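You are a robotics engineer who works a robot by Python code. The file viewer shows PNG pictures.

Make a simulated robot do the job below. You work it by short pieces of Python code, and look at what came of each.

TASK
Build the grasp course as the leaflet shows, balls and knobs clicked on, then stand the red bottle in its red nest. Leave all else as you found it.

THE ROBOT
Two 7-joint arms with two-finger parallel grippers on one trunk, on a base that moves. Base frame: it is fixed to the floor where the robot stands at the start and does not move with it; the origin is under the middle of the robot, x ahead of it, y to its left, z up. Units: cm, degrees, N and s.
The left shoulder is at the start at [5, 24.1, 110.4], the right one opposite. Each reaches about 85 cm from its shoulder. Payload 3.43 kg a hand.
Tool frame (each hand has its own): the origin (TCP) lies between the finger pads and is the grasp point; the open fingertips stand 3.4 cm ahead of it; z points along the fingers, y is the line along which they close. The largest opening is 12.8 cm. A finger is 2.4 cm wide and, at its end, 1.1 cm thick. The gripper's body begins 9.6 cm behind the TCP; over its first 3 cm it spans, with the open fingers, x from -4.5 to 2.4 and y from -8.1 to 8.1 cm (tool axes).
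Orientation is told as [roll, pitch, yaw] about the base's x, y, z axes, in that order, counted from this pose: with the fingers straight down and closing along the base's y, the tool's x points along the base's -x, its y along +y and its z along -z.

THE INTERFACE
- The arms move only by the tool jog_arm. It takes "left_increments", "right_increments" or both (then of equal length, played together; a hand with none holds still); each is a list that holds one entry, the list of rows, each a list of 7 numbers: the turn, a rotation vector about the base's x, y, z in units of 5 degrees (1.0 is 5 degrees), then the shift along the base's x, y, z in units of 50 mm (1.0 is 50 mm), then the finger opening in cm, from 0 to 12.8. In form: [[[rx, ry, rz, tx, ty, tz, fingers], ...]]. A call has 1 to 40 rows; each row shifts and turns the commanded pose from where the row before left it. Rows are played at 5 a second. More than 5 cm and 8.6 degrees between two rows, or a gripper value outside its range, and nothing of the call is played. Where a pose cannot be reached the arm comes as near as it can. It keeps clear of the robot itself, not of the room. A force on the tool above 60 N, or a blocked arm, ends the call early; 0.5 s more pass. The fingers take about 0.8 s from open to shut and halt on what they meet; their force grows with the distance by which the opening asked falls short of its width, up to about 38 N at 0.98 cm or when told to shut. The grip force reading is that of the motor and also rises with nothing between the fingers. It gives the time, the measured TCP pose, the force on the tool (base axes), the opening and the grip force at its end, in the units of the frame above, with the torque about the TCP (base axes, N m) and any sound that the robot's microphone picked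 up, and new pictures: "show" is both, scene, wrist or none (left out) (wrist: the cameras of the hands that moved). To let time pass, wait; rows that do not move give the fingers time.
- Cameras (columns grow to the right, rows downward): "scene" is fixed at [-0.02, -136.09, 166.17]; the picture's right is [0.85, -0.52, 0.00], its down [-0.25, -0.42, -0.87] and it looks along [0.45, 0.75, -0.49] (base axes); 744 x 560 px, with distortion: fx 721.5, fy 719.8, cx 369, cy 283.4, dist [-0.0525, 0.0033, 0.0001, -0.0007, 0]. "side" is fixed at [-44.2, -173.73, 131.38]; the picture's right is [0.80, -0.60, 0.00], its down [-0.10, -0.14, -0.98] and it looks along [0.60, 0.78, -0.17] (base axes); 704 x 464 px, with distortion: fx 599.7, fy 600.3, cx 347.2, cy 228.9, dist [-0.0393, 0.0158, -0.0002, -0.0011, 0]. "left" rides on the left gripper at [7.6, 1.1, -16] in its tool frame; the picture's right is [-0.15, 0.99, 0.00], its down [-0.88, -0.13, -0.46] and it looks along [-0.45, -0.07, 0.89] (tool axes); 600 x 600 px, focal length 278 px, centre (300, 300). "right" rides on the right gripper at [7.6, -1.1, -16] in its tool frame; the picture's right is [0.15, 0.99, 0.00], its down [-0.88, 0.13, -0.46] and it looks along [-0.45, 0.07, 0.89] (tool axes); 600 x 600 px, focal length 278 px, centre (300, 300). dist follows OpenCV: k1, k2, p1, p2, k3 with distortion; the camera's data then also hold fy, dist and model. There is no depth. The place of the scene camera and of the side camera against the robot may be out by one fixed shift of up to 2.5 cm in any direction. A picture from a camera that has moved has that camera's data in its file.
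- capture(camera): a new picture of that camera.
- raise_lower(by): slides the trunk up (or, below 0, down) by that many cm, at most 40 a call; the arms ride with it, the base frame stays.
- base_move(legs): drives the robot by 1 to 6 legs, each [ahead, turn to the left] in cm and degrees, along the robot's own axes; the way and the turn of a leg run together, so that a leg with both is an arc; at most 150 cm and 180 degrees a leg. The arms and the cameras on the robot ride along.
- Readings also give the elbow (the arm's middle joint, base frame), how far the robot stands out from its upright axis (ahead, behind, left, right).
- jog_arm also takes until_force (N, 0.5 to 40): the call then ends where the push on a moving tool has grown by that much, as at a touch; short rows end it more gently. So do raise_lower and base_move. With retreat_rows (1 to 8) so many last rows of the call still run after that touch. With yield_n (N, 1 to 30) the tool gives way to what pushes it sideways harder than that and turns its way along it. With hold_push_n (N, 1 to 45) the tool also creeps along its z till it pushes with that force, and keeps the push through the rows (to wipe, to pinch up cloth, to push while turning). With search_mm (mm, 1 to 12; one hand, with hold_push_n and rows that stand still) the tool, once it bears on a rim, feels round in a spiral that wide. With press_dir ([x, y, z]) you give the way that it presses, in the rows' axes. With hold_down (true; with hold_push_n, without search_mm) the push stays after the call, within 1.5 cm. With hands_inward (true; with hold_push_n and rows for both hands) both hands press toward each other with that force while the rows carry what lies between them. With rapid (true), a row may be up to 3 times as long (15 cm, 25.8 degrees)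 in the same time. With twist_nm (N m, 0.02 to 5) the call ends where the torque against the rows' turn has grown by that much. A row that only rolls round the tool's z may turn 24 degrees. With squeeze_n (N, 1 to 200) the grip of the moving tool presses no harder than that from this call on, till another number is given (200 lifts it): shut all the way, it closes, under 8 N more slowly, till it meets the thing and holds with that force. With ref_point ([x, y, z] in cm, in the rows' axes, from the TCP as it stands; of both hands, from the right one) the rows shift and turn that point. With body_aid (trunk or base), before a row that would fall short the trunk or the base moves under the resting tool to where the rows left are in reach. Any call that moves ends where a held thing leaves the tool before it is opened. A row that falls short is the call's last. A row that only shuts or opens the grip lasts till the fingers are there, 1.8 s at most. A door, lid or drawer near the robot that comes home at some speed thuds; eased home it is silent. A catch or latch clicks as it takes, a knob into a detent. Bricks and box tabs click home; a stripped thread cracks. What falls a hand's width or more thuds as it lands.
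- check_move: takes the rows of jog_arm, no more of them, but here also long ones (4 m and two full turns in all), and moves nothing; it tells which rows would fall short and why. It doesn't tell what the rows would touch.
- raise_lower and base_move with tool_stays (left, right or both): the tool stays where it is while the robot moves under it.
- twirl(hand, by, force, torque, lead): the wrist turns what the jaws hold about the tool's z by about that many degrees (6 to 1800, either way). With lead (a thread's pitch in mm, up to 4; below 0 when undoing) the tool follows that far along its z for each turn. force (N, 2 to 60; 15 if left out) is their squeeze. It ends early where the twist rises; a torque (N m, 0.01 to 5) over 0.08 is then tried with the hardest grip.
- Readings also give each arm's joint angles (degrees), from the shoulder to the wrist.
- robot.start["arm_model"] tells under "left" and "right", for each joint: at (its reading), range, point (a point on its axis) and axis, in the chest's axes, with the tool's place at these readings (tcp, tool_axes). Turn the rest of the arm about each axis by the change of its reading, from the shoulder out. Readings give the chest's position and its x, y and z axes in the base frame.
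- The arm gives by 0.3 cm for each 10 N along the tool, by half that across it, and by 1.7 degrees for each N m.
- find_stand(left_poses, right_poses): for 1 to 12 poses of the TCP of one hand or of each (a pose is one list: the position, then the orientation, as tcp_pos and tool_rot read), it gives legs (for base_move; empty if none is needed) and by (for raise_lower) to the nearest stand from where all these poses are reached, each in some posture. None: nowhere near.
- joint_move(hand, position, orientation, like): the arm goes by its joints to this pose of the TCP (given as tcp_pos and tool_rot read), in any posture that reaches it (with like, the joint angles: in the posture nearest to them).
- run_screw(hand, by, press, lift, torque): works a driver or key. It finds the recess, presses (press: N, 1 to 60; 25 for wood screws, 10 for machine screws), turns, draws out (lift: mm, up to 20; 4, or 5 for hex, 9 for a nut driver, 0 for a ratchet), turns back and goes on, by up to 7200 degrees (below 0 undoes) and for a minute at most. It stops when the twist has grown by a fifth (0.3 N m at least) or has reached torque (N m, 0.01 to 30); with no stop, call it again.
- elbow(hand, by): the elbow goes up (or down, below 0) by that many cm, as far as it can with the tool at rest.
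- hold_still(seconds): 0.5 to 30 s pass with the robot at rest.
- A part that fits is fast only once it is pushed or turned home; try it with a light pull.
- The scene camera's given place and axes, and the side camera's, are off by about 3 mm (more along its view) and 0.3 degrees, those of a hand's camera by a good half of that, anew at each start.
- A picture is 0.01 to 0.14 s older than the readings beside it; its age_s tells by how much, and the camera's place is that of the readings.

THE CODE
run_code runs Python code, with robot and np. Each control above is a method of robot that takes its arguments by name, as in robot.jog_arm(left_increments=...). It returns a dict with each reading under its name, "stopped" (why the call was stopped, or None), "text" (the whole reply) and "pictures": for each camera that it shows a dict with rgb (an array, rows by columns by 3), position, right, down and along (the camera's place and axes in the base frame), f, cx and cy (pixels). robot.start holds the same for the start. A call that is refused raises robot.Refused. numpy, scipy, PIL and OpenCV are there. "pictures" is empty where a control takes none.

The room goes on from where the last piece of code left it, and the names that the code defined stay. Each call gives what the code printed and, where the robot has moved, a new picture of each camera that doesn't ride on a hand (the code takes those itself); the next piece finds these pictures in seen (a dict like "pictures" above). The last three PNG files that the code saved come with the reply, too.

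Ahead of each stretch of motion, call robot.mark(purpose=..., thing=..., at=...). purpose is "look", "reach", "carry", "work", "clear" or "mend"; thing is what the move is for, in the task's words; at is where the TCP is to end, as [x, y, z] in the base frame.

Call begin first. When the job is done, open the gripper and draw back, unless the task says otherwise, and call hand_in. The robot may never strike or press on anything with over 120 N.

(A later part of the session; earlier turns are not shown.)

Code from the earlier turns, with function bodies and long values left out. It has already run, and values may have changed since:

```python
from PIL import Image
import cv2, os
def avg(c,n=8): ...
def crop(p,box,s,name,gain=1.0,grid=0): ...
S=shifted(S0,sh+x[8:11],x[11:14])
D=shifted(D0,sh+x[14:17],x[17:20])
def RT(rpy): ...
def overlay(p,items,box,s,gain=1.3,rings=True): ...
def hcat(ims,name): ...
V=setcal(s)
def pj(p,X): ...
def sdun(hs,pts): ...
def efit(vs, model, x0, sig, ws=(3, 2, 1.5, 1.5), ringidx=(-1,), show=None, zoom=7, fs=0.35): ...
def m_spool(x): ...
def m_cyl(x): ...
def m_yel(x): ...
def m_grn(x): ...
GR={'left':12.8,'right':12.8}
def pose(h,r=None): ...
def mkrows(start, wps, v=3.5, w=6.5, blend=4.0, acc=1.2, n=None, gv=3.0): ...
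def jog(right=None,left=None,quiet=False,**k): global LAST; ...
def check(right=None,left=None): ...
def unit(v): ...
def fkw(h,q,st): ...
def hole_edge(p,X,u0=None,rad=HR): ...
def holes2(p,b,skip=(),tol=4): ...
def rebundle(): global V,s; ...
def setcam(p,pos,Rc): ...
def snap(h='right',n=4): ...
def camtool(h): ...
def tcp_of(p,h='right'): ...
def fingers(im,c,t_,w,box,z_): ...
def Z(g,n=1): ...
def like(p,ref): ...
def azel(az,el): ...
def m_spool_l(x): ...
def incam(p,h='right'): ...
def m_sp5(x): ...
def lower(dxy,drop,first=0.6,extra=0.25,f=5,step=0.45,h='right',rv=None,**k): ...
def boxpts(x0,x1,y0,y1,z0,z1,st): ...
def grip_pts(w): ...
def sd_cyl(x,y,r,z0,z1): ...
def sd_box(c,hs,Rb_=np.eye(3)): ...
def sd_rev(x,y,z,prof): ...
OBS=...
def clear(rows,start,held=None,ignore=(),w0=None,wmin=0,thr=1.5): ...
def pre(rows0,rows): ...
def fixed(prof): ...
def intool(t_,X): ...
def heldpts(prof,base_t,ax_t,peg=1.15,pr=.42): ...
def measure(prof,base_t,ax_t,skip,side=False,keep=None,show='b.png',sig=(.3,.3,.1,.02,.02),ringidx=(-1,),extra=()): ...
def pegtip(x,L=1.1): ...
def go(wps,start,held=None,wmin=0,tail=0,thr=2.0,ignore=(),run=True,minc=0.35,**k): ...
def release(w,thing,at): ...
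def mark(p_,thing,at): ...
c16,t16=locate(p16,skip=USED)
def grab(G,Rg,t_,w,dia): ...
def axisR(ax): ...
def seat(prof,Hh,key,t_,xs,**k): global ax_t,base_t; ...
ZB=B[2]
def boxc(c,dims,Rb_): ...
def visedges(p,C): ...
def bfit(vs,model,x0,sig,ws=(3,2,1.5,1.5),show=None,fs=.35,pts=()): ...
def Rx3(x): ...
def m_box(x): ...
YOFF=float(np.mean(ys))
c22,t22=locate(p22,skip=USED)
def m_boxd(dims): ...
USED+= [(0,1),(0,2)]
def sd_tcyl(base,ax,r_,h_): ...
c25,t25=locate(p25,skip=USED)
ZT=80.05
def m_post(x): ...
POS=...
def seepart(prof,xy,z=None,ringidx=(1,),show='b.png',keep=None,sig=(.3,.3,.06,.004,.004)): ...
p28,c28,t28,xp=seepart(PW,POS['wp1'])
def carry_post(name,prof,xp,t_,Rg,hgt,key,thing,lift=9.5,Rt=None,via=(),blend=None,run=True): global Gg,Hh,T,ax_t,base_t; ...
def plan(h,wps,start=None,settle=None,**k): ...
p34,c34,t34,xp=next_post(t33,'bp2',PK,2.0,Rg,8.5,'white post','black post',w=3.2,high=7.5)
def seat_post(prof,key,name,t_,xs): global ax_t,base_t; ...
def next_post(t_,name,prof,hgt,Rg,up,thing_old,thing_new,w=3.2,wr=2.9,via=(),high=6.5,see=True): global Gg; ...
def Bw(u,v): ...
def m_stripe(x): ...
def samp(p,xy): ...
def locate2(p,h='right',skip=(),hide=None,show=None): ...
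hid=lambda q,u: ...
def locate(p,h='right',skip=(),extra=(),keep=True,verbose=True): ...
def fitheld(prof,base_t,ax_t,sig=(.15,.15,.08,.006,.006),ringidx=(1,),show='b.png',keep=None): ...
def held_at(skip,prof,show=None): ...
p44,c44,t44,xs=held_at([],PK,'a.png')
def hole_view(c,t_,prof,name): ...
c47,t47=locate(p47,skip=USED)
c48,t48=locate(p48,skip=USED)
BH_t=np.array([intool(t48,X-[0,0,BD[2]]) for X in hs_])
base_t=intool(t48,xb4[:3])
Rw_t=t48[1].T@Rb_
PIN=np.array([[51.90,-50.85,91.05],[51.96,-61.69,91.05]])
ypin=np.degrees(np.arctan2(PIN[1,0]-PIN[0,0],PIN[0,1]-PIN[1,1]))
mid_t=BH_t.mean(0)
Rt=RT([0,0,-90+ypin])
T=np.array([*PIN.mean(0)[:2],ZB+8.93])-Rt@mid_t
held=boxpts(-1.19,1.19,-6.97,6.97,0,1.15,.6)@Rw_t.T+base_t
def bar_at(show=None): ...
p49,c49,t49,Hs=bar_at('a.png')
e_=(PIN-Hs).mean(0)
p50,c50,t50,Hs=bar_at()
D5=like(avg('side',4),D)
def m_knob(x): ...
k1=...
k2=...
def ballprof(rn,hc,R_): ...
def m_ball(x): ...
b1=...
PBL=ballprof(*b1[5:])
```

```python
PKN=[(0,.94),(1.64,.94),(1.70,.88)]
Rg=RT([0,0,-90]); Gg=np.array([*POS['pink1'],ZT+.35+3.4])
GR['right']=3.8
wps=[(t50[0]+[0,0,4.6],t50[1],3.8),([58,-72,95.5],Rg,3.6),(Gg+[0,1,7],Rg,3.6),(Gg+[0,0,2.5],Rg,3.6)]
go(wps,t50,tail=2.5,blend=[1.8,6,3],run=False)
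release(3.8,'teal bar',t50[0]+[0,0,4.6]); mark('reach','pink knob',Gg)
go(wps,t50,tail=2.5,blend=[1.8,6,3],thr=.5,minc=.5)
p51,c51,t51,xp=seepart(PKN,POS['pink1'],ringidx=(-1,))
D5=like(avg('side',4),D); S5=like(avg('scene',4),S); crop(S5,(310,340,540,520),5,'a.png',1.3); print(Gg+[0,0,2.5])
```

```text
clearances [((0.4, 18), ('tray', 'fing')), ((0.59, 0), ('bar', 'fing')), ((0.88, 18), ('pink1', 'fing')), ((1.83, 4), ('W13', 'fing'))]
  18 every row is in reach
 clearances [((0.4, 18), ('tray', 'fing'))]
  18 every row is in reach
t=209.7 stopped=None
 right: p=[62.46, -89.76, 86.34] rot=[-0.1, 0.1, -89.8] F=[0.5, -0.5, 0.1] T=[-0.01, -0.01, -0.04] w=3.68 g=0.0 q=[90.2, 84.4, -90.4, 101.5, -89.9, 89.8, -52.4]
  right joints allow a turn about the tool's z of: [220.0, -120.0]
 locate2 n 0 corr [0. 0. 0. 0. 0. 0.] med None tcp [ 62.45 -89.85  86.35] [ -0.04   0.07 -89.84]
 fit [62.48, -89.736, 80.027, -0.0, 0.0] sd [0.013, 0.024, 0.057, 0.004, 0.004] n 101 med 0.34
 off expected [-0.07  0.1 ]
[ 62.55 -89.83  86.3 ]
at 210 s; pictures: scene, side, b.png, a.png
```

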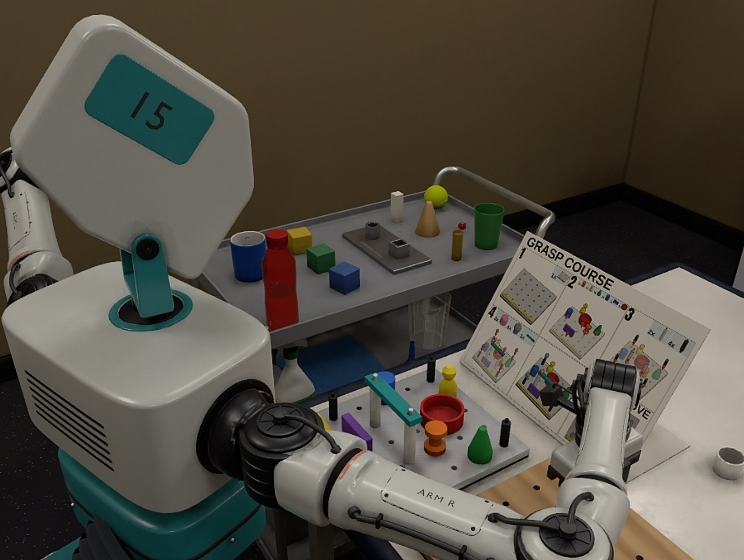

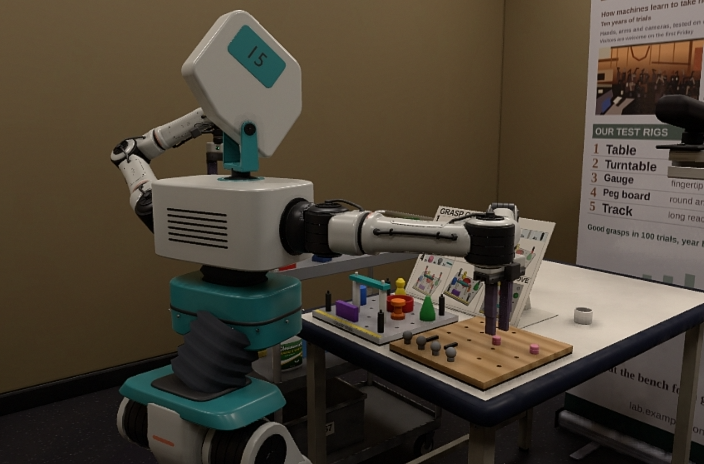

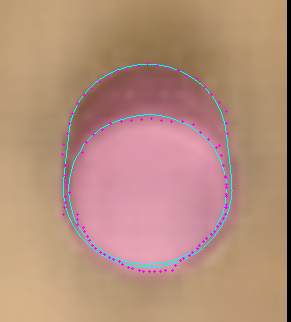

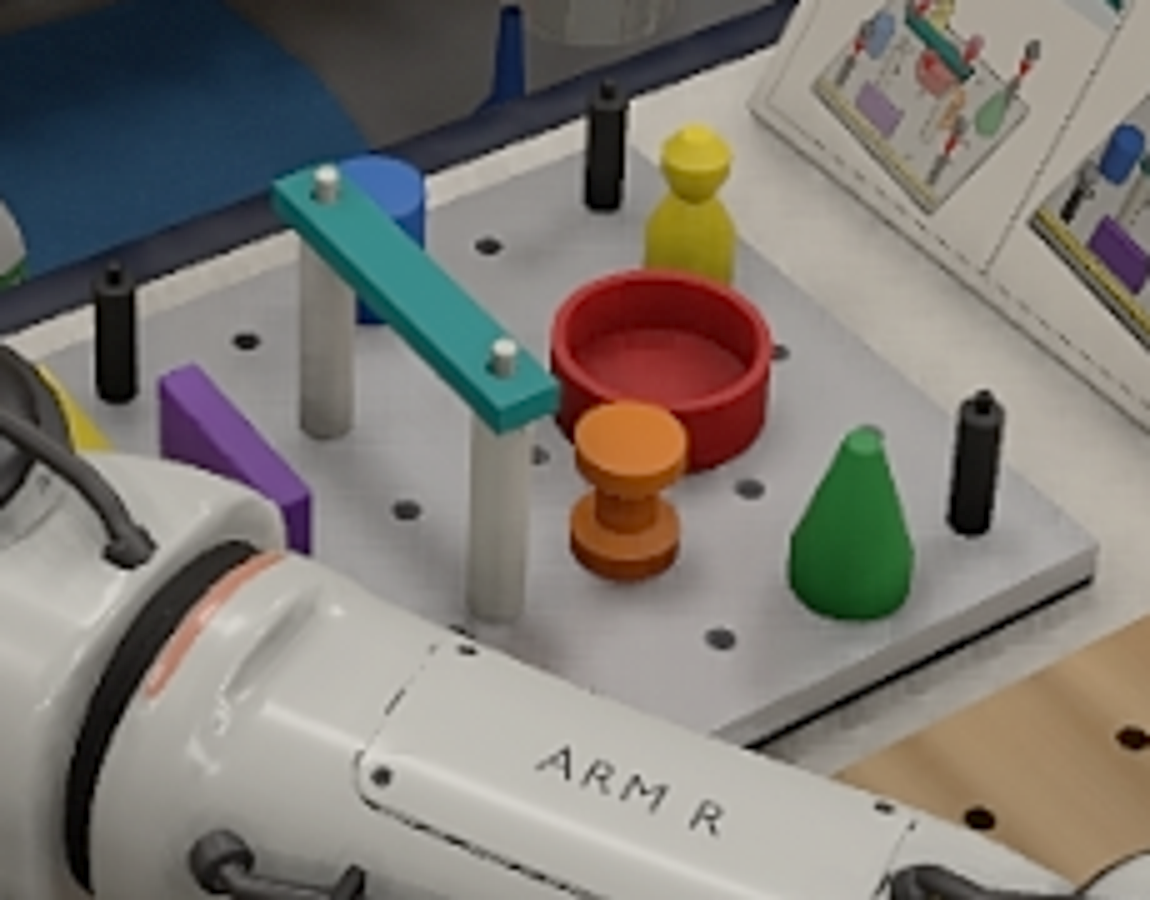

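```python
k1=efit([(S,None),(c22,None),(c28,None),(c34,None),(c51,None),(D,None)],lambda x:([(0,x[5]),(x[6]-.12,x[5]),(x[6],x[5]-.12)],x[:3],[x[3],x[4],1]),[62.52,-89.8,ZT,0,0,.94,1.75],[.3,.3,.02,.002,.002,.1,.2],ringidx=())
PKN=[(0,k1[5]),(k1[6]-.12,k1[5]),(k1[6],k1[5]-.12)]
xp=efit([(c51,None)],fixed(PKN),[*xp[:2],ZT,0,0],(.3,.3,.03,.002,.002),ringidx=())
Gg=np.array([xp[0],xp[1],ZT+.35+3.4])-Rg[:,1]*YOFF
grab(Gg,Rg,t51,2.9,1.88); OBS.pop('pink1')
base_t,ax_t=fitheld(PKN,np.array([0,YOFF,3.75]),np.array([0,0,-1.]),sig=(.15,.05,.06,.003,.003),ringidx=()); print(base_t,ax_t)
Hh=np.array([*PIN[0,:2],ZB+8.93+1.15]); T=Hh-Rg@base_t; mark('carry','pink knob',T)
go([(Gg+[0,0,8],Rg,0),([56.5,-70,98],Rg,0),(T+[.5,-1,5.2],Rg,0),(T+[0,0,2.2],Rg,0)],(Gg,Rg),heldpts(PKN,base_t,ax_t,peg=0),wmin=1.8,blend=[4,7,2.6],thr=3,minc=.9)
p52,c52,t52,xs=held_at([],PKN,'a.png')
```

```text
fit [62.546, -89.815, 80.022, 0.0, -0.0, 0.952, 1.739] sd [0.007, 0.008, 0.017, 0.002, 0.002, 0.007, 0.029] n 429 med 0.4
 fit [62.476, -89.731, 80.043, -0.0, 0.0] sd [0.015, 0.019, 0.03, 0.002, 0.002] n 85 med 0.44
t=211.9 stopped=None
 right: p=[62.48, -89.75, 83.65] rot=[-0.2, 0.0, -89.8] F=[0.1, -0.8, -0.5] T=[-0.02, -0.02, 0.02] w=1.88 g=37.5 q=[87.1, 84.0, -92.5, 101.3, -91.2, 84.7, -52.1]
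  right joints allow a turn about the tool's z of: [220.0, -120.0]
 fit [-0.051, -0.071, -3.756, 0.0, 0.0] sd [0.028, 0.013, 0.056, 0.003, 0.003] n 93 med 0.6
[-0.05  0.07  3.76] [ 0. -0. -1.]
 clearances [((0.24, 0), ('tray', 'held')), ((0.59, 0), ('tray', 'fing')), ((1.38, 19), ('W11', 'held')), ((1.71, 17), ('W11', 'fing')), ((2.19, 19), ('bar', 'held')), ((2.24, 0), ('table', 'held')), ((2.55, 19), ('bar', 'fing')), ((2.59, 0), ('table', 'fing'))]
  20 every row is in reach
t=216.0 stopped=None
 right: p=[52.01, -50.68, 96.0] rot=[-0.1, 0.0, -89.8] F=[0.2, -0.1, 0.4] T=[0.01, 0.04, 0.0] w=1.88 g=37.9 q=[101.2, 25.6, -87.1, 99.0, -78.7, 95.9, 4.8]
  right joints allow a turn about the tool's z of: [170.0, -170.0]
 locate2 n 242 corr [ 0.02 -0.04 -0.04  0.03  0.01 -0.05] med 0.17 tcp [ 52.01 -50.77  95.99] [ -0.1    0.05 -89.89]
 part [ 52.08 -50.82  92.23] target [ 51.9  -50.85  90.07]
at 216 s; pictures: scene, side, b.png, a.png
```

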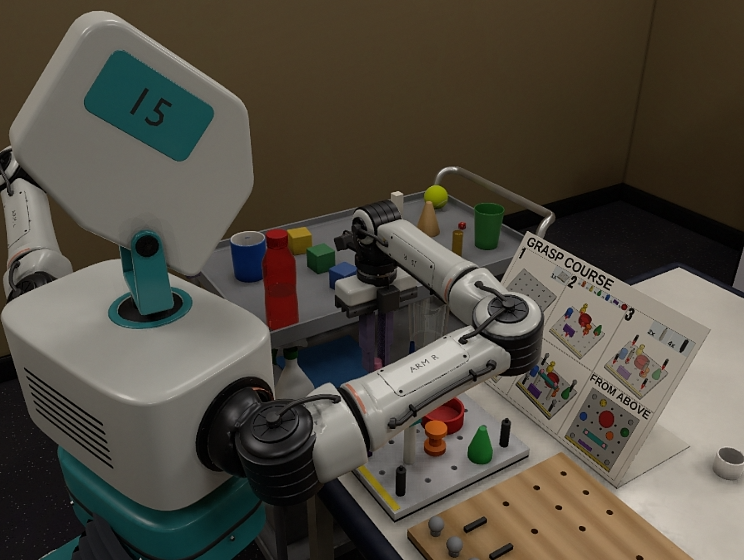

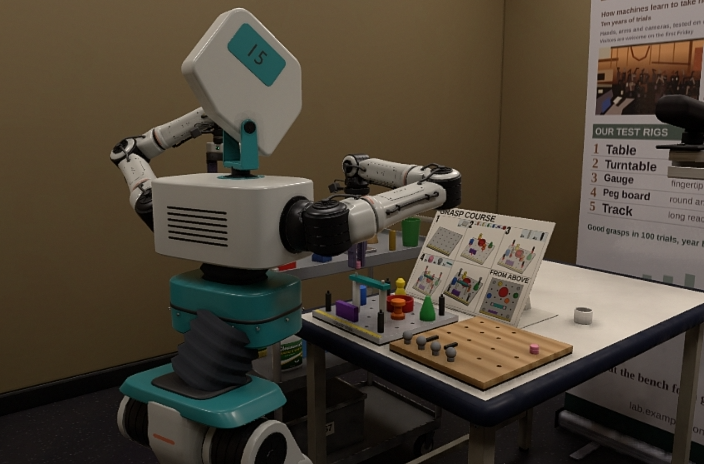

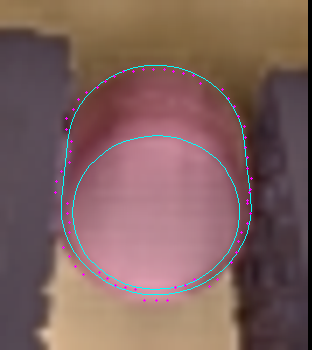

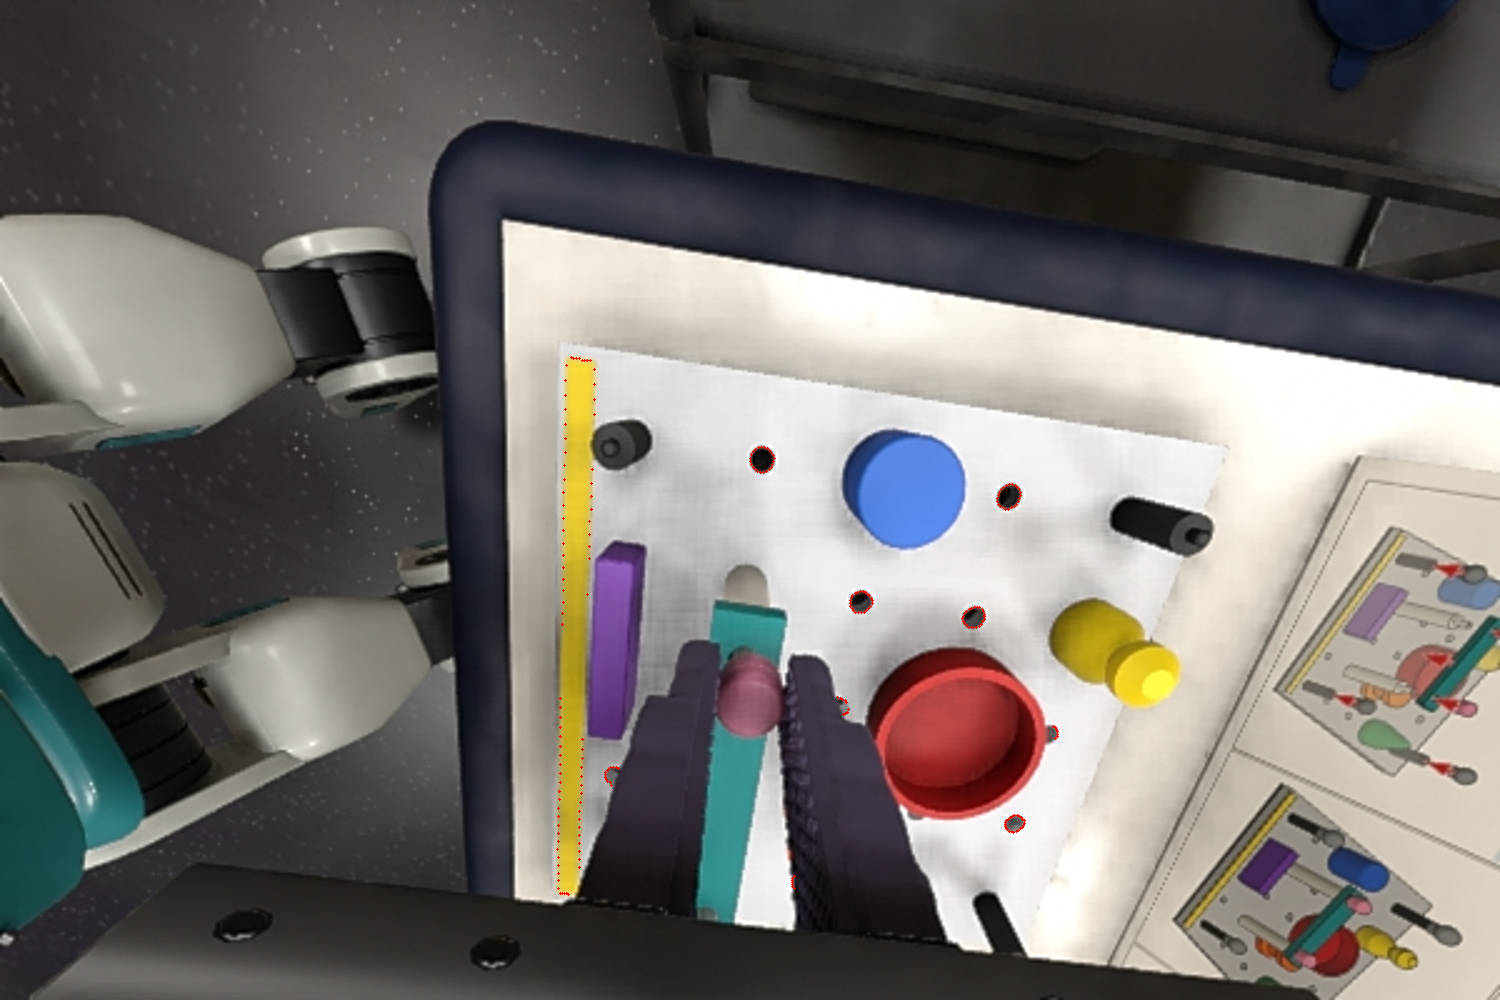

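```python
xk=efit([(c52,None)],fixed(PKN),[*xs[:3],0,0],(.15,.15,.08,.002,.002),ringidx=())
print(intool(t52,xk[:3]))
def circ(im,c,X,r_,box,z_,col=(255,0,0)):
    t=np.linspace(0,2*np.pi,40); u=(pj(c,np.array(X)+np.c_[r_*np.cos(t),r_*np.sin(t),0*t])-box[:2]+.5)*z_-.5; cv2.polylines(im,[np.round(u).astype(np.int32)],True,col,1)
box=(272,220,328,302); z_=13
im=overlay(c52,[(PKN,xk[:3],[0,0,1])],box,z_,1.4); circ(im,c52,[*PIN[0,:2],Hh[2]],.385,box,z_); circ(im,c52,[*PIN[0,:2],ZB],.99,box,z_); Image.fromarray(im).save('a.png')
for k in (0,1):
    print(efit([(S5,None),(D5,None)],fixed([(0,.385),(.9,.385)]),[*PIN[k,:2],ZB+10.1,0,0],(.2,.2,.03,.002,.002),ringidx=(),ws=(1.5,1.5))[:3])
```

```text
fit [52.047, -50.883, 92.271, -0.0, -0.0] sd [0.012, 0.036, 0.072, 0.002, 0.002] n 94 med 0.35
[-0.12  0.04  3.71]
 fit [51.868, -50.822, 90.092, 0.0, -0.0] sd [0.073, 0.1, 0.029, 0.002, 0.002] n 23 med 0.29
[ 51.87 -50.82  90.09]
 fit [51.898, -61.661, 90.091, 0.0, -0.0] sd [0.064, 0.075, 0.029, 0.002, 0.002] n 23 med 0.35
[ 51.9  -61.66  90.09]
at 216 s; pictures: a.png
```

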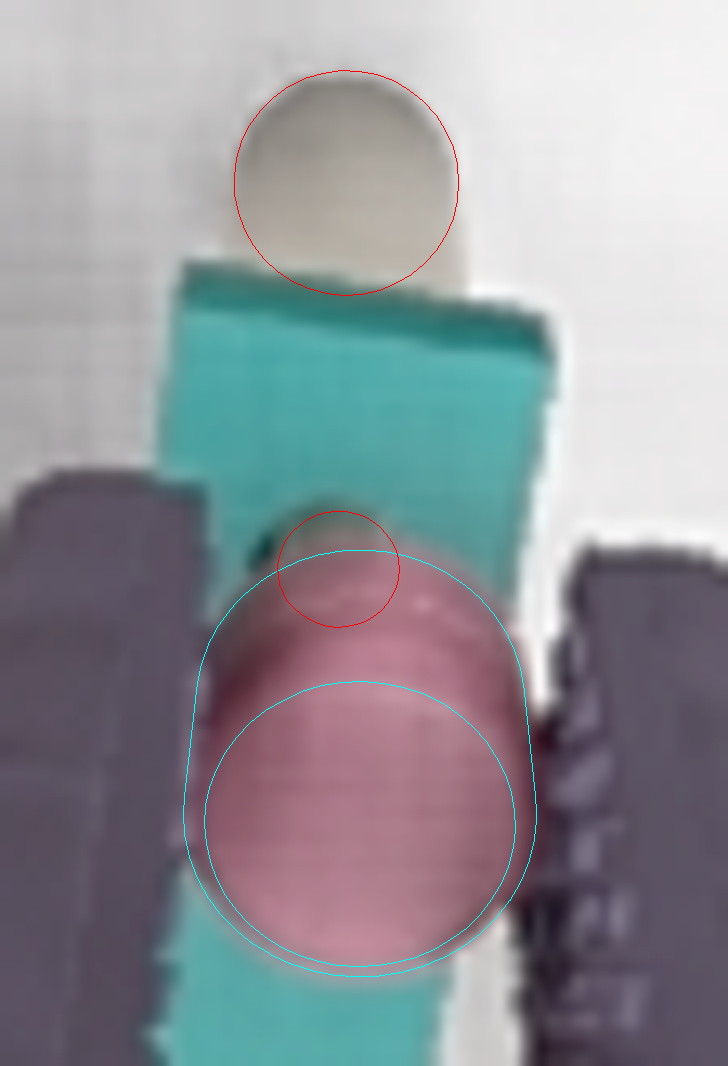

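```python
base_t=np.array([-.08,.045,3.73]); ax_t=np.array([0,0,-1.]); Hh[:2]=[51.89,-50.84]
def align(xs,prof,pin_h,skip=()):
    # from the hover: come to 3.5 mm over the pin's top with the correction, and measure again
    d_=(Hh-xs[:3])*.75; dz=xs[2]-Hh[2]-pin_h-0.35
    jog([[0,0,0,d_[0]*.6/5,d_[1]*.6/5,-dz/10,0],[0,0,0,d_[0]*.4/5,d_[1]*.4/5,-dz/10,0]],quiet=True)
    return held_at(skip,prof)
xs[:3]=t52[0]+t52[1]@base_t
p53,c53,t53,xs=align(xs,PKN,.95)
d_=Hh-xs[:3]; r=lower(d_[:2]*.75,-d_[2],first=.2,step=.25,f=5,extra=.2)
p54,c54,t54,xs=held_at([],PKN)
```

```text
locate2 n 212 corr [ 0.    0.06  0.01  0.06  0.03 -0.07] med 0.17 tcp [ 51.94 -50.73  95.1 ] [ -0.18   0.09 -89.92]
 part [ 51.97 -50.81  91.37] target [ 51.89 -50.84  90.07]
t=219.2 stopped=stopped in row 8 (right hand): the force on the tool changed by as much as was asked; the commanded pose now lies on the row's line, as far along as the tool got
 right: p=[51.87, -50.76, 93.84] rot=[-0.1, 0.0, -89.8] F=[0.0, -0.3, -0.2] T=[0.03, 0.01, 0.01] w=1.88 g=38.1 q=[99.2, 25.8, -88.2, 100.3, -80.8, 94.0, 5.4]
  right joints allow a turn about the tool's z of: [170.0, -170.0]
  heard: snap
  stopped in row 8 (right hand): the force on the tool changed by as much as was asked; the commanded pose now lies on the row's line, as far along as the tool got
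 dropped 1.24 of 1.3
 locate2 n 218 corr [-0.04 -0.04  0.09 -0.03  0.06 -0.08] med 0.18 tcp [ 51.84 -50.75  93.93] [ -0.1    0.07 -89.91]
 part [ 51.88 -50.82  90.2 ] target [ 51.89 -50.84  90.07]
at 219 s; pictures: scene, side
```

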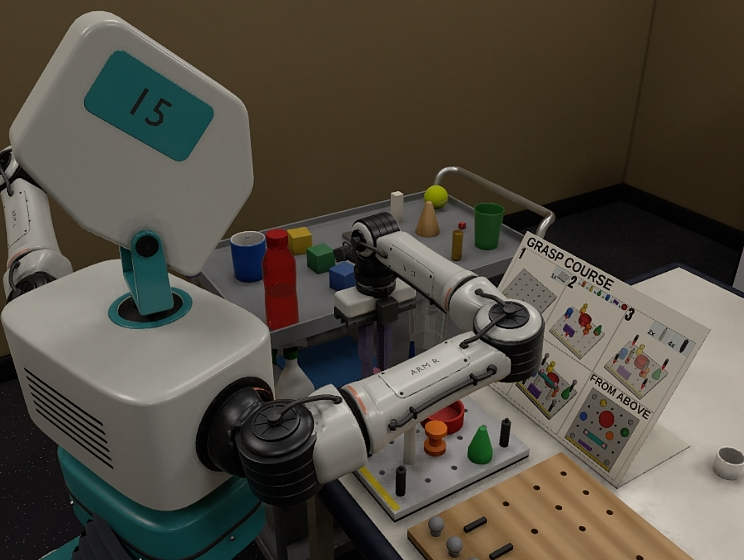

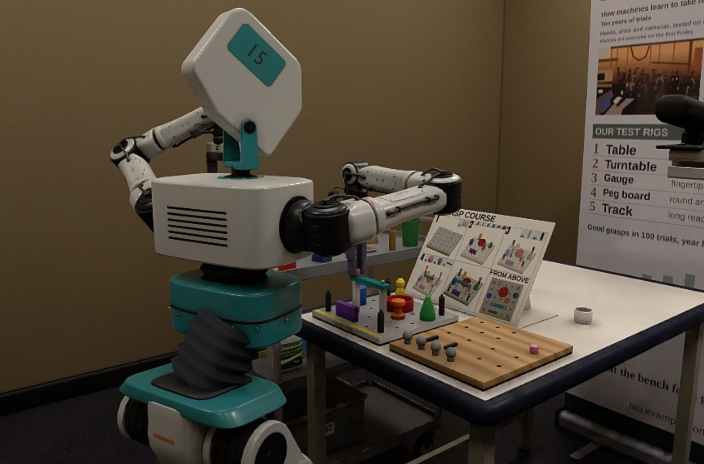

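```python
def dz_rows(d,n,g=0): return [[0,0,0,0,0,d/n/5,g] for _ in range(n)]
mark('work','pink knob',t54[0])
r=jog(dz_rows(-.6,4),until_force=12)
pa=snap(); ca,ta=locate2(pa,skip=USED)
r=jog(dz_rows(.35,2),until_force=3)
pb=snap(); cb,tb=locate2(pb,skip=USED)
hcat([overlay(ca,[],(272,215,328,302),10,1.4),overlay(cb,[],(272,215,328,302),10,1.4)],'a.png')
```

```text
t=220.8 stopped=stopped in row 4 (right hand): the force on the tool changed by as much as was asked; the commanded pose now lies on the row's line, as far along as the tool got
 right: p=[51.85, -50.74, 93.84] rot=[-0.1, 0.0, -89.8] F=[0.4, -0.3, 0.6] T=[-0.03, -0.02, -0.01] w=1.88 g=37.8 q=[99.2, 25.8, -88.2, 100.2, -80.8, 94.1, 5.5]
  right joints allow a turn about the tool's z of: [170.0, -170.0]
  stopped in row 4 (right hand): the force on the tool changed by as much as was asked; the commanded pose now lies on the row's line, as far along as the tool got
 locate2 n 219 corr [-0.04 -0.04  0.09 -0.02  0.06 -0.08] med 0.18 tcp [ 51.83 -50.73  93.93] [ -0.09   0.07 -89.91]
t=221.5 stopped=None
 right: p=[51.85, -50.83, 94.2] rot=[-0.2, 0.0, -89.8] F=[0.2, -0.2, -0.5] T=[-0.02, 0.03, 0.0] w=1.88 g=38.1 q=[99.3, 25.9, -88.0, 100.3, -80.6, 94.3, 5.5]
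  right joints allow a turn about the tool's z of: [170.0, -170.0]
 locate2 n 206 corr [-0.01  0.01 -0.12  0.06  0.06 -0.05] med 0.18 tcp [ 51.81 -50.81  94.09] [ -0.18   0.09 -89.91]
at 222 s; pictures: scene, side, a.png
```

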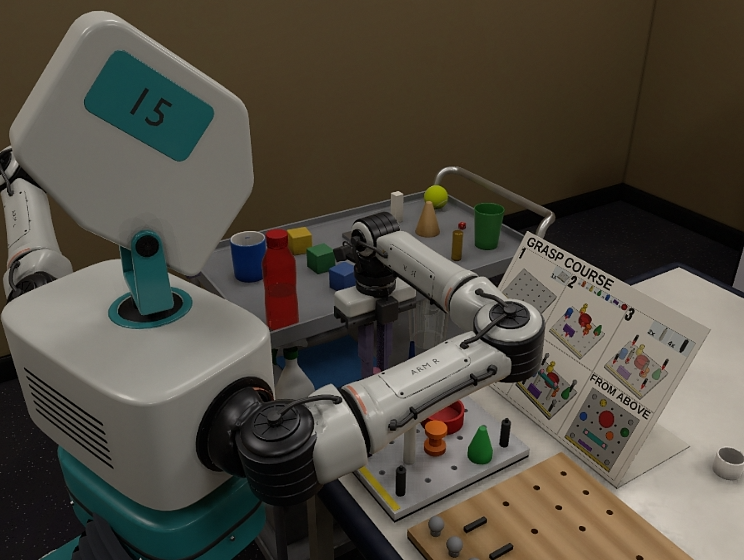

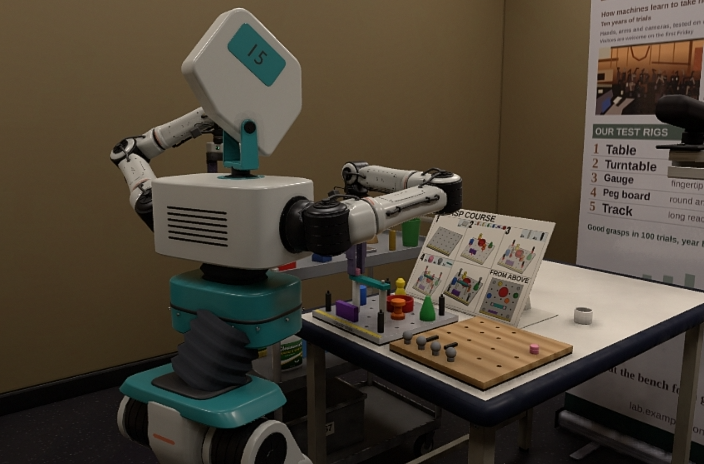

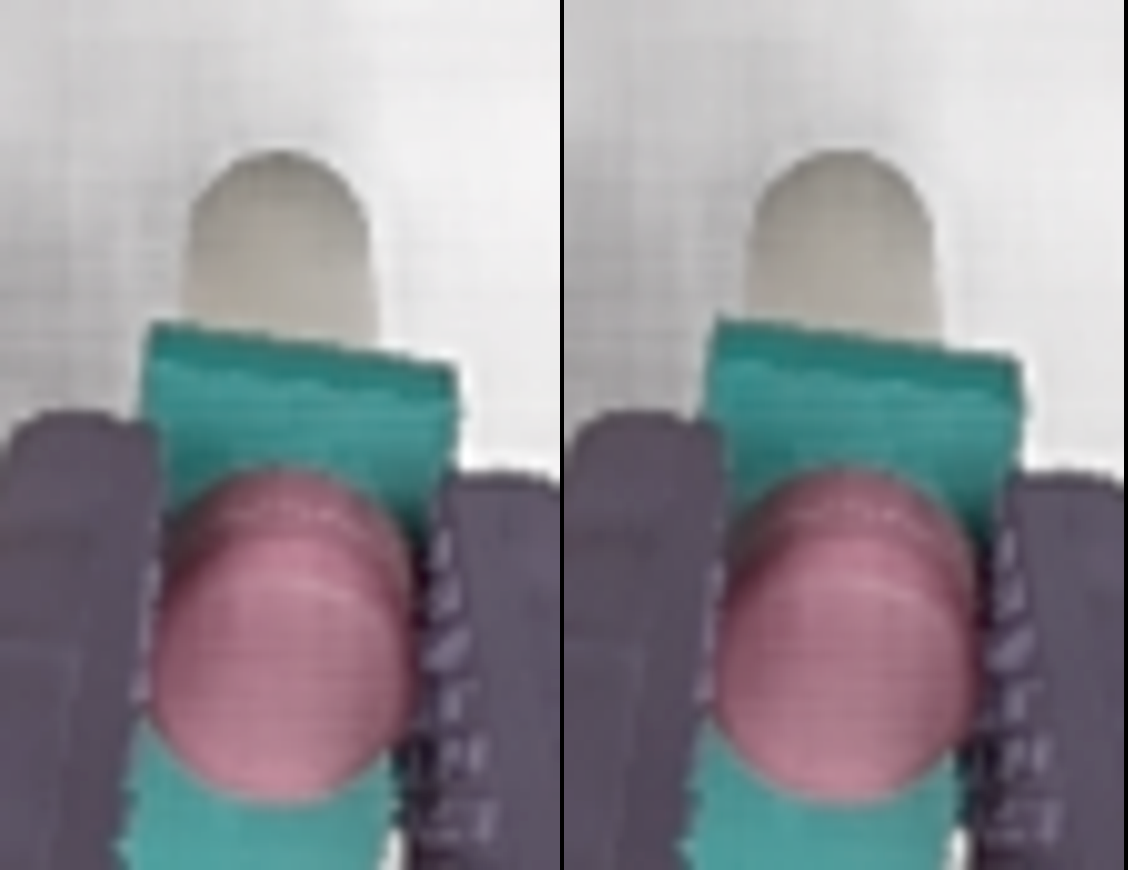

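```python
r=jog(dz_rows(-.5,3),until_force=4)
p55=snap(); c55,t55=locate2(p55,skip=USED)
OBS['knob1']=sd_cyl(*Hh[:2],.95,Hh[2],Hh[2]+1.85)
Rg=RT([0,0,-90]); Gg=np.array([*POS['pink2'],ZT+.35+3.4])
GR['right']=3.3
wps=[(t55[0]+[0,0,4.2],t55[1],3.3),([58.5,-70,97],Rg,3.6),(Gg+[0,1,7],Rg,3.6),(Gg+[0,0,2.5],Rg,3.6)]
go(wps,t55,tail=2.5,blend=[1.8,6,3],run=False)
release(3.3,'pink knob',t55[0]+[0,0,4.2]); mark('reach','pink knob',Gg)
go(wps,t55,tail=2.5,blend=[1.8,6,3],thr=.5,minc=.5)
p56,c56,t56,xp=seepart(PKN,POS['pink2'],ringidx=(),sig=(.3,.3,.03,.002,.002))
D5=like(avg('side',4),D); S5=like(avg('scene',4),S); crop(S5,(310,340,540,520),5,'a.png',1.3); print(Gg+[0,0,2.5])
```

```text
t=222.9 stopped=stopped in row 3 (right hand): the force on the tool changed by as much as was asked; the commanded pose now lies on the row's line, as far along as the tool got
 right: p=[51.93, -50.69, 93.99] rot=[-0.2, 0.0, -89.8] F=[0.4, -0.3, 0.1] T=[0.02, -0.02, 0.0] w=1.88 g=37.9 q=[99.1, 25.9, -88.1, 100.3, -80.8, 94.1, 5.4]
  right joints allow a turn about the tool's z of: [170.0, -170.0]
  stopped in row 3 (right hand): the force on the tool changed by as much as was asked; the commanded pose now lies on the row's line, as far along as the tool got
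 locate2 n 213 corr [ 0.02  0.01 -0.01  0.03  0.02 -0.05] med 0.18 tcp [ 51.86 -50.79  93.95] [ -0.17   0.06 -89.91]
 clearances [((0.4, 22), ('tray', 'fing')), ((0.67, 1), ('knob1', 'fing')), ((0.76, 0), ('bar', 'fing')), ((0.88, 22), ('pink2', 'fing')), ((1.27, 0), ('W11', 'fing'))]
  22 every row is in reach
 clearances [((0.4, 22), ('tray', 'fing'))]
  22 every row is in reach
t=227.9 stopped=None
 right: p=[64.41, -98.74, 86.29] rot=[0.3, -0.1, -89.9] F=[0.1, 0.1, -0.6] T=[-0.01, 0.01, 0.0] w=3.51 g=0.1 q=[88.1, 88.5, -88.6, 89.3, -90.2, 89.4, -68.7]
  right joints allow a turn about the tool's z of: [240.0, -100.0]
 locate2 n 0 corr [0. 0. 0. 0. 0. 0.] med None tcp [ 64.33 -98.73  86.31] [  0.3   -0.14 -89.9 ]
 fit [64.831, -98.557, 80.044, -0.0, 0.0] sd [0.017, 0.018, 0.03, 0.002, 0.002] n 84 med 0.56
 off expected [0.33 0.16]
[ 64.5  -98.72  86.3 ]
at 228 s; pictures: scene, side, b.png, a.png
```

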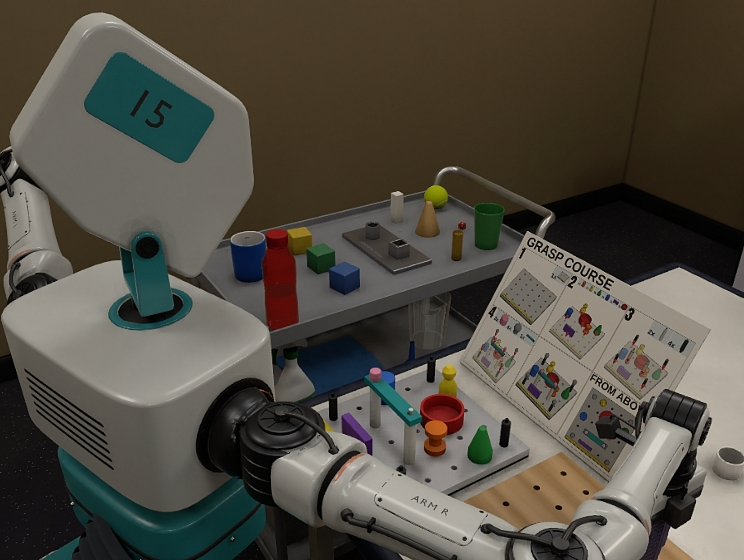

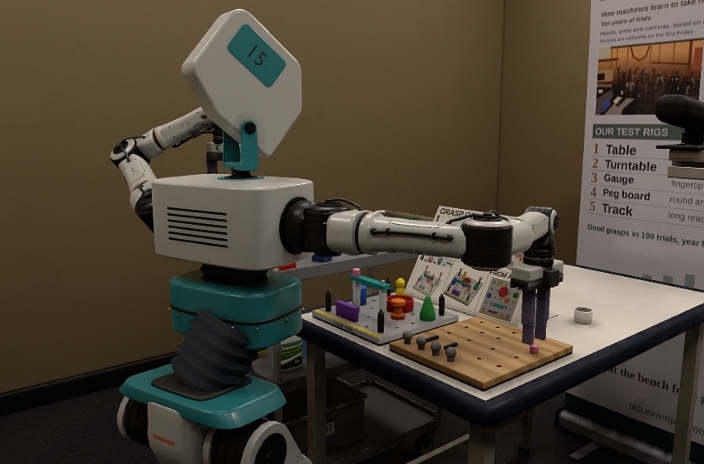

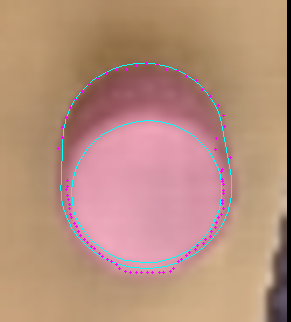

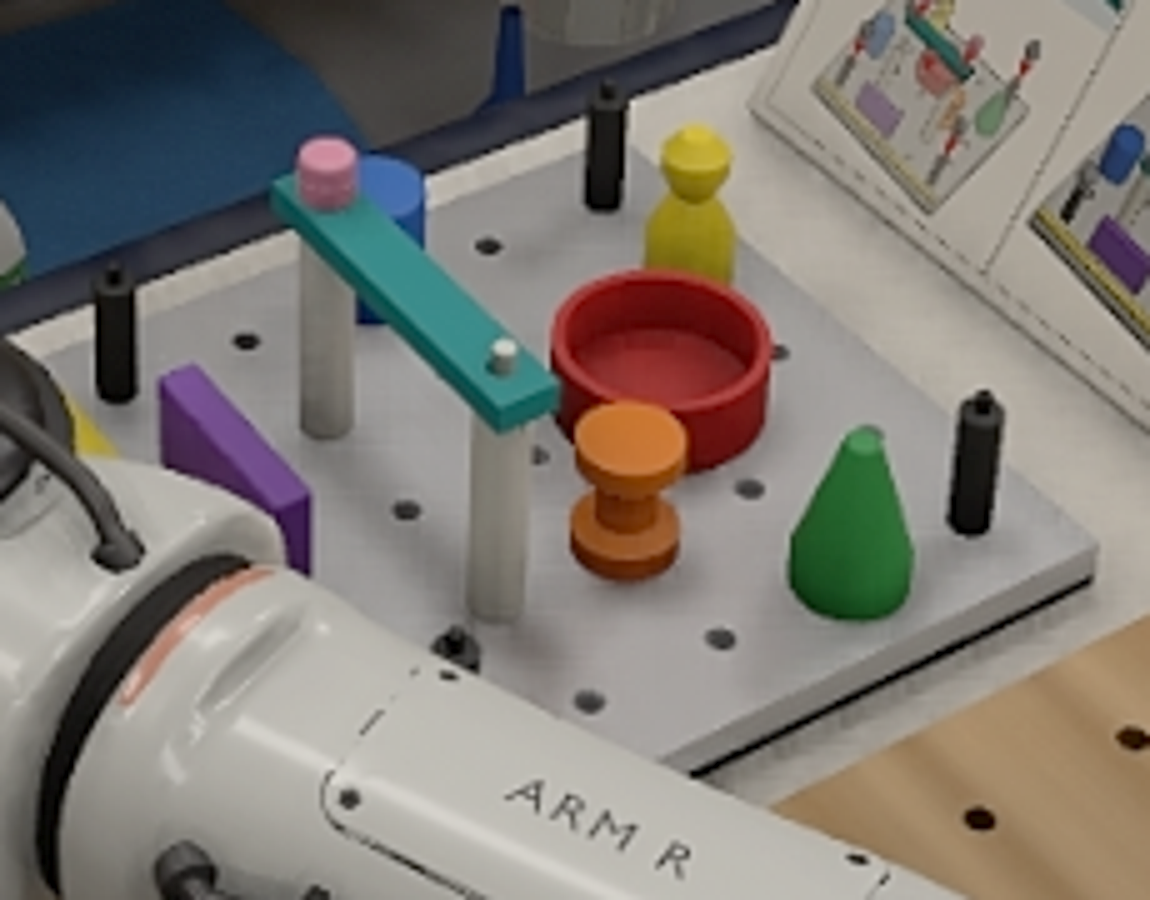

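```python
OBS.pop('pink2')
PKN=[(0,.97),(1.70,.97),(1.82,.85)]
Gg=np.array([xp[0],xp[1],ZT+.35+3.4])-Rg[:,1]*YOFF
r=jog(plan('right',[(Gg+[0,0,1.5],Rg,3.5),(Gg,Rg,3.0)],start=t56,v=1.2,acc=.7,blend=.6)+Z(2.6,1)+Z(0,2))
assert abs(r['right_gripper_width']-1.88)<.15
base_t,ax_t=fitheld(PKN,np.array([0,YOFF,3.72]),np.array([0,0,-1.]),sig=(.15,.03,.05,.003,.003),ringidx=(),show=None); print(base_t,ax_t)
Hh=np.array([51.94,-61.68,ZB+8.93+1.15]); T=Hh-Rg@base_t; mark('carry','pink knob',T)
go([(Gg+[0,0,8],Rg,0),(T+[1,-3,5.6],Rg,0),(T+[0,0,2.2],Rg,0)],(Gg,Rg),heldpts(PKN,base_t,ax_t,peg=0),wmin=1.8,blend=[4,3],thr=3,minc=.9)
p57,c57,t57,xs=held_at([],PKN)
xk=efit([(c57,None)],fixed(PKN),[*xs[:3],0,0],(.15,.15,.05,.002,.002),ringidx=()); print(intool(t57,xk[:3]))
box=(272,200,328,302); z_=10
im=overlay(c57,[(PKN,xk[:3],[0,0,1])],box,z_,1.4); circ(im,c57,Hh,.385,box,z_); Image.fromarray(im).save('a.png')
```

```text
t=229.9 stopped=None
 right: p=[64.76, -98.55, 83.75] rot=[-0.4, 0.0, -90.4] F=[-0.9, -0.4, 0.2] T=[0.03, 0.02, 0.0] w=1.84 g=37.9 q=[85.3, 86.9, -90.1, 87.1, -89.8, 85.5, -68.8]
  right joints allow a turn about the tool's z of: [240.0, -100.0]
 fit [0.067, -0.063, -3.75, 0.0, -0.0] sd [0.027, 0.013, 0.048, 0.003, 0.003] n 93 med 0.64
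[0.07 0.06 3.75] [ 0.  0. -1.]
 clearances [((0.25, 0), ('tray', 'held')), ((0.6, 0), ('tray', 'fing')), ((1.4, 18), ('W13', 'held')), ((1.69, 16), ('W13', 'fing')), ((2.19, 18), ('bar', 'held')), ((2.25, 0), ('table', 'held')), ((2.54, 16), ('bar', 'fing')), ((2.6, 0), ('table', 'fing'))]
  19 every row is in reach
t=233.8 stopped=None
 right: p=[52.0, -61.75, 95.98] rot=[-0.4, 0.0, -90.4] F=[-0.2, -0.4, -0.5] T=[0.01, 0.01, 0.01] w=1.84 g=37.8 q=[101.8, 45.9, -85.9, 114.6, -76.8, 97.8, 1.0]
  right joints allow a turn about the tool's z of: [170.0, -170.0]
 locate2 n 304 corr [-0.05  0.05 -0.    0.02  0.05  0.03] med 0.19 tcp [ 51.96 -61.7   95.98] [ -0.44   0.07 -90.39]
 part [ 51.99 -61.63  92.23] target [ 51.94 -61.68  90.07]
 fit [51.979, -61.695, 92.23, -0.0, -0.0] sd [0.011, 0.023, 0.046, 0.002, 0.002] n 98 med 0.23
[0.   0.05 3.75]
at 234 s; pictures: scene, side, a.png
```

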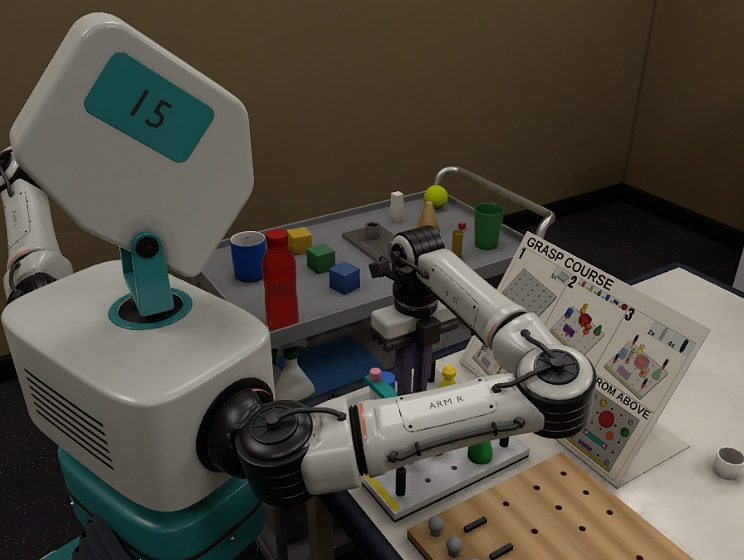

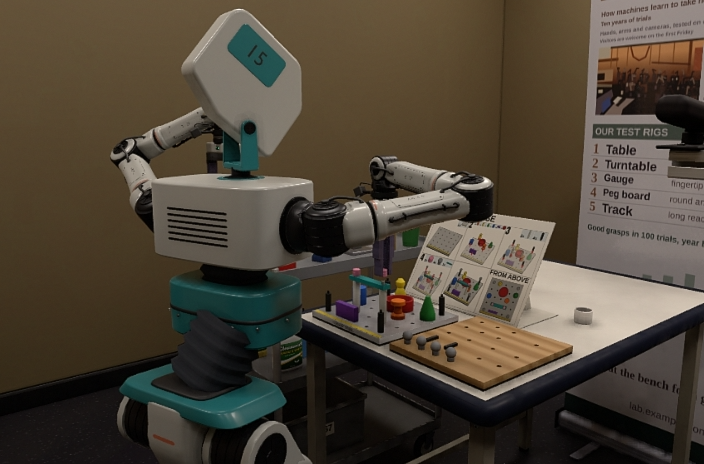

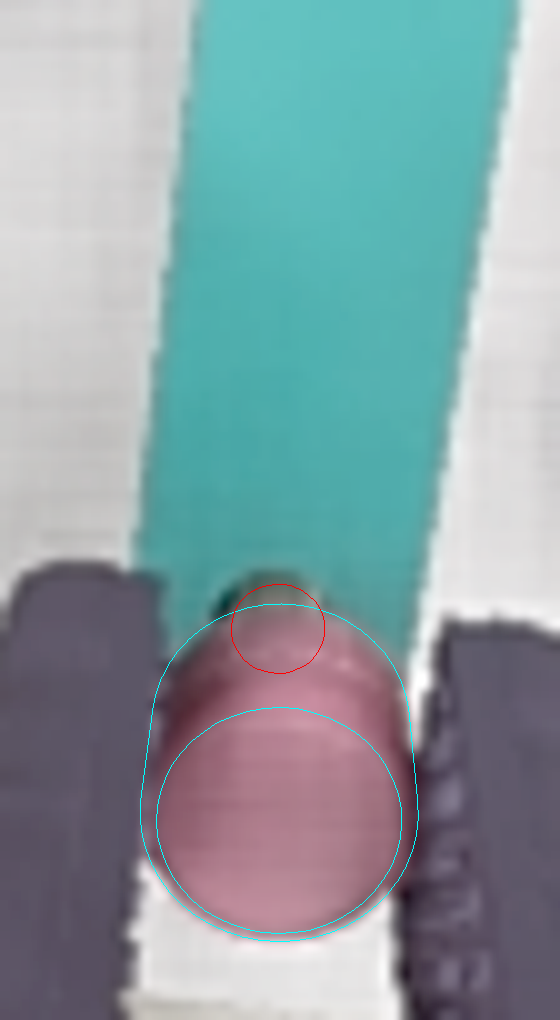

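```python
base_t=np.array([0.02,0.05,3.75])
def click_on(xs,thing,prof,f=10):
    mark('work',thing,pose('right')[0]-[0,0,xs[2]-Hh[2]])
    d_=Hh-xs[:3]; r=lower(d_[:2]*.75,-d_[2],first=min(.6,max(.2,-d_[2]-1.2)),step=.3,f=f,extra=.5)
    heard='snap' in r['text'] or 'click' in r['text']
    o=held_at([],prof); return heard,o
def pull_check(name,box=(272,205,328,302)):
    pa=snap(); ca,ta=locate2(pa,skip=USED)
    r=jog(dz_rows(.45,2),until_force=3)
    pb=snap(); cb,tb=locate2(pb,skip=USED); print(' rose',tb[0]-ta[0])
    return ca,cb
heard,(p58,c58,t58,xs)=click_on(np.r_[51.98,-61.68,92.23,0,0],'pink knob',PKN)
if heard:
    Da=like(avg('side',4),D); ca,cb=pull_check('a.png'); Db=like(avg('side',4),D)
    hcat([overlay(ca,[],(272,150,335,302),6,1.4),overlay(cb,[],(272,150,335,302),6,1.4),overlay(Da,[],(345,260,400,330),9,1.4),overlay(Db,[],(345,260,400,330),9,1.4)],'a.png')
```

```text
t=236.4 stopped=stopped in row 9 (right hand): the force on the tool changed by as much as was asked; the commanded pose now lies on the row's line, as far along as the tool got
 right: p=[51.97, -61.71, 93.94] rot=[-0.4, 0.5, -90.3] F=[0.1, 0.5, -0.3] T=[0.04, 0.07, 0.01] w=1.84 g=38.3 q=[99.4, 46.7, -86.8, 116.0, -79.4, 95.7, 1.0]
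  right joints allow a turn about the tool's z of: [170.0, -170.0]
  heard: snap
  stopped in row 9 (right hand): the force on the tool changed by as much as was asked; the commanded pose now lies on the row's line, as far along as the tool got
 dropped 2.04 of 2.16
 locate2 n 293 corr [ 0.01  0.    0.01  0.    0.01 -0.03] med 0.19 tcp [ 51.98 -61.8   93.94] [ -0.39   0.41 -90.42]
 part [ 52.01 -61.75  90.19] target [ 51.94 -61.68  90.07]
 locate2 n 291 corr [ 0.01  0.    0.01  0.    0.01 -0.03] med 0.19 tcp [ 51.98 -61.8   93.94] [ -0.38   0.41 -90.42]
t=237.1 stopped=None
 right: p=[51.98, -61.84, 94.22] rot=[-0.1, 0.3, -90.4] F=[-0.7, 2.4, -1.9] T=[0.08, 0.16, -0.01] w=1.84 g=37.4 q=[99.7, 46.6, -86.7, 115.9, -79.2, 96.1, 1.1]
  right joints allow a turn about the tool's z of: [170.0, -170.0]
 locate2 n 294 corr [-0.04  0.02 -0.07  0.02  0.03  0.01] med 0.2 tcp [ 51.96 -61.8   94.16] [ -0.18   0.29 -90.35]
 rose [-0.02  0.    0.22]
at 237 s; pictures: scene, side, a.png
```

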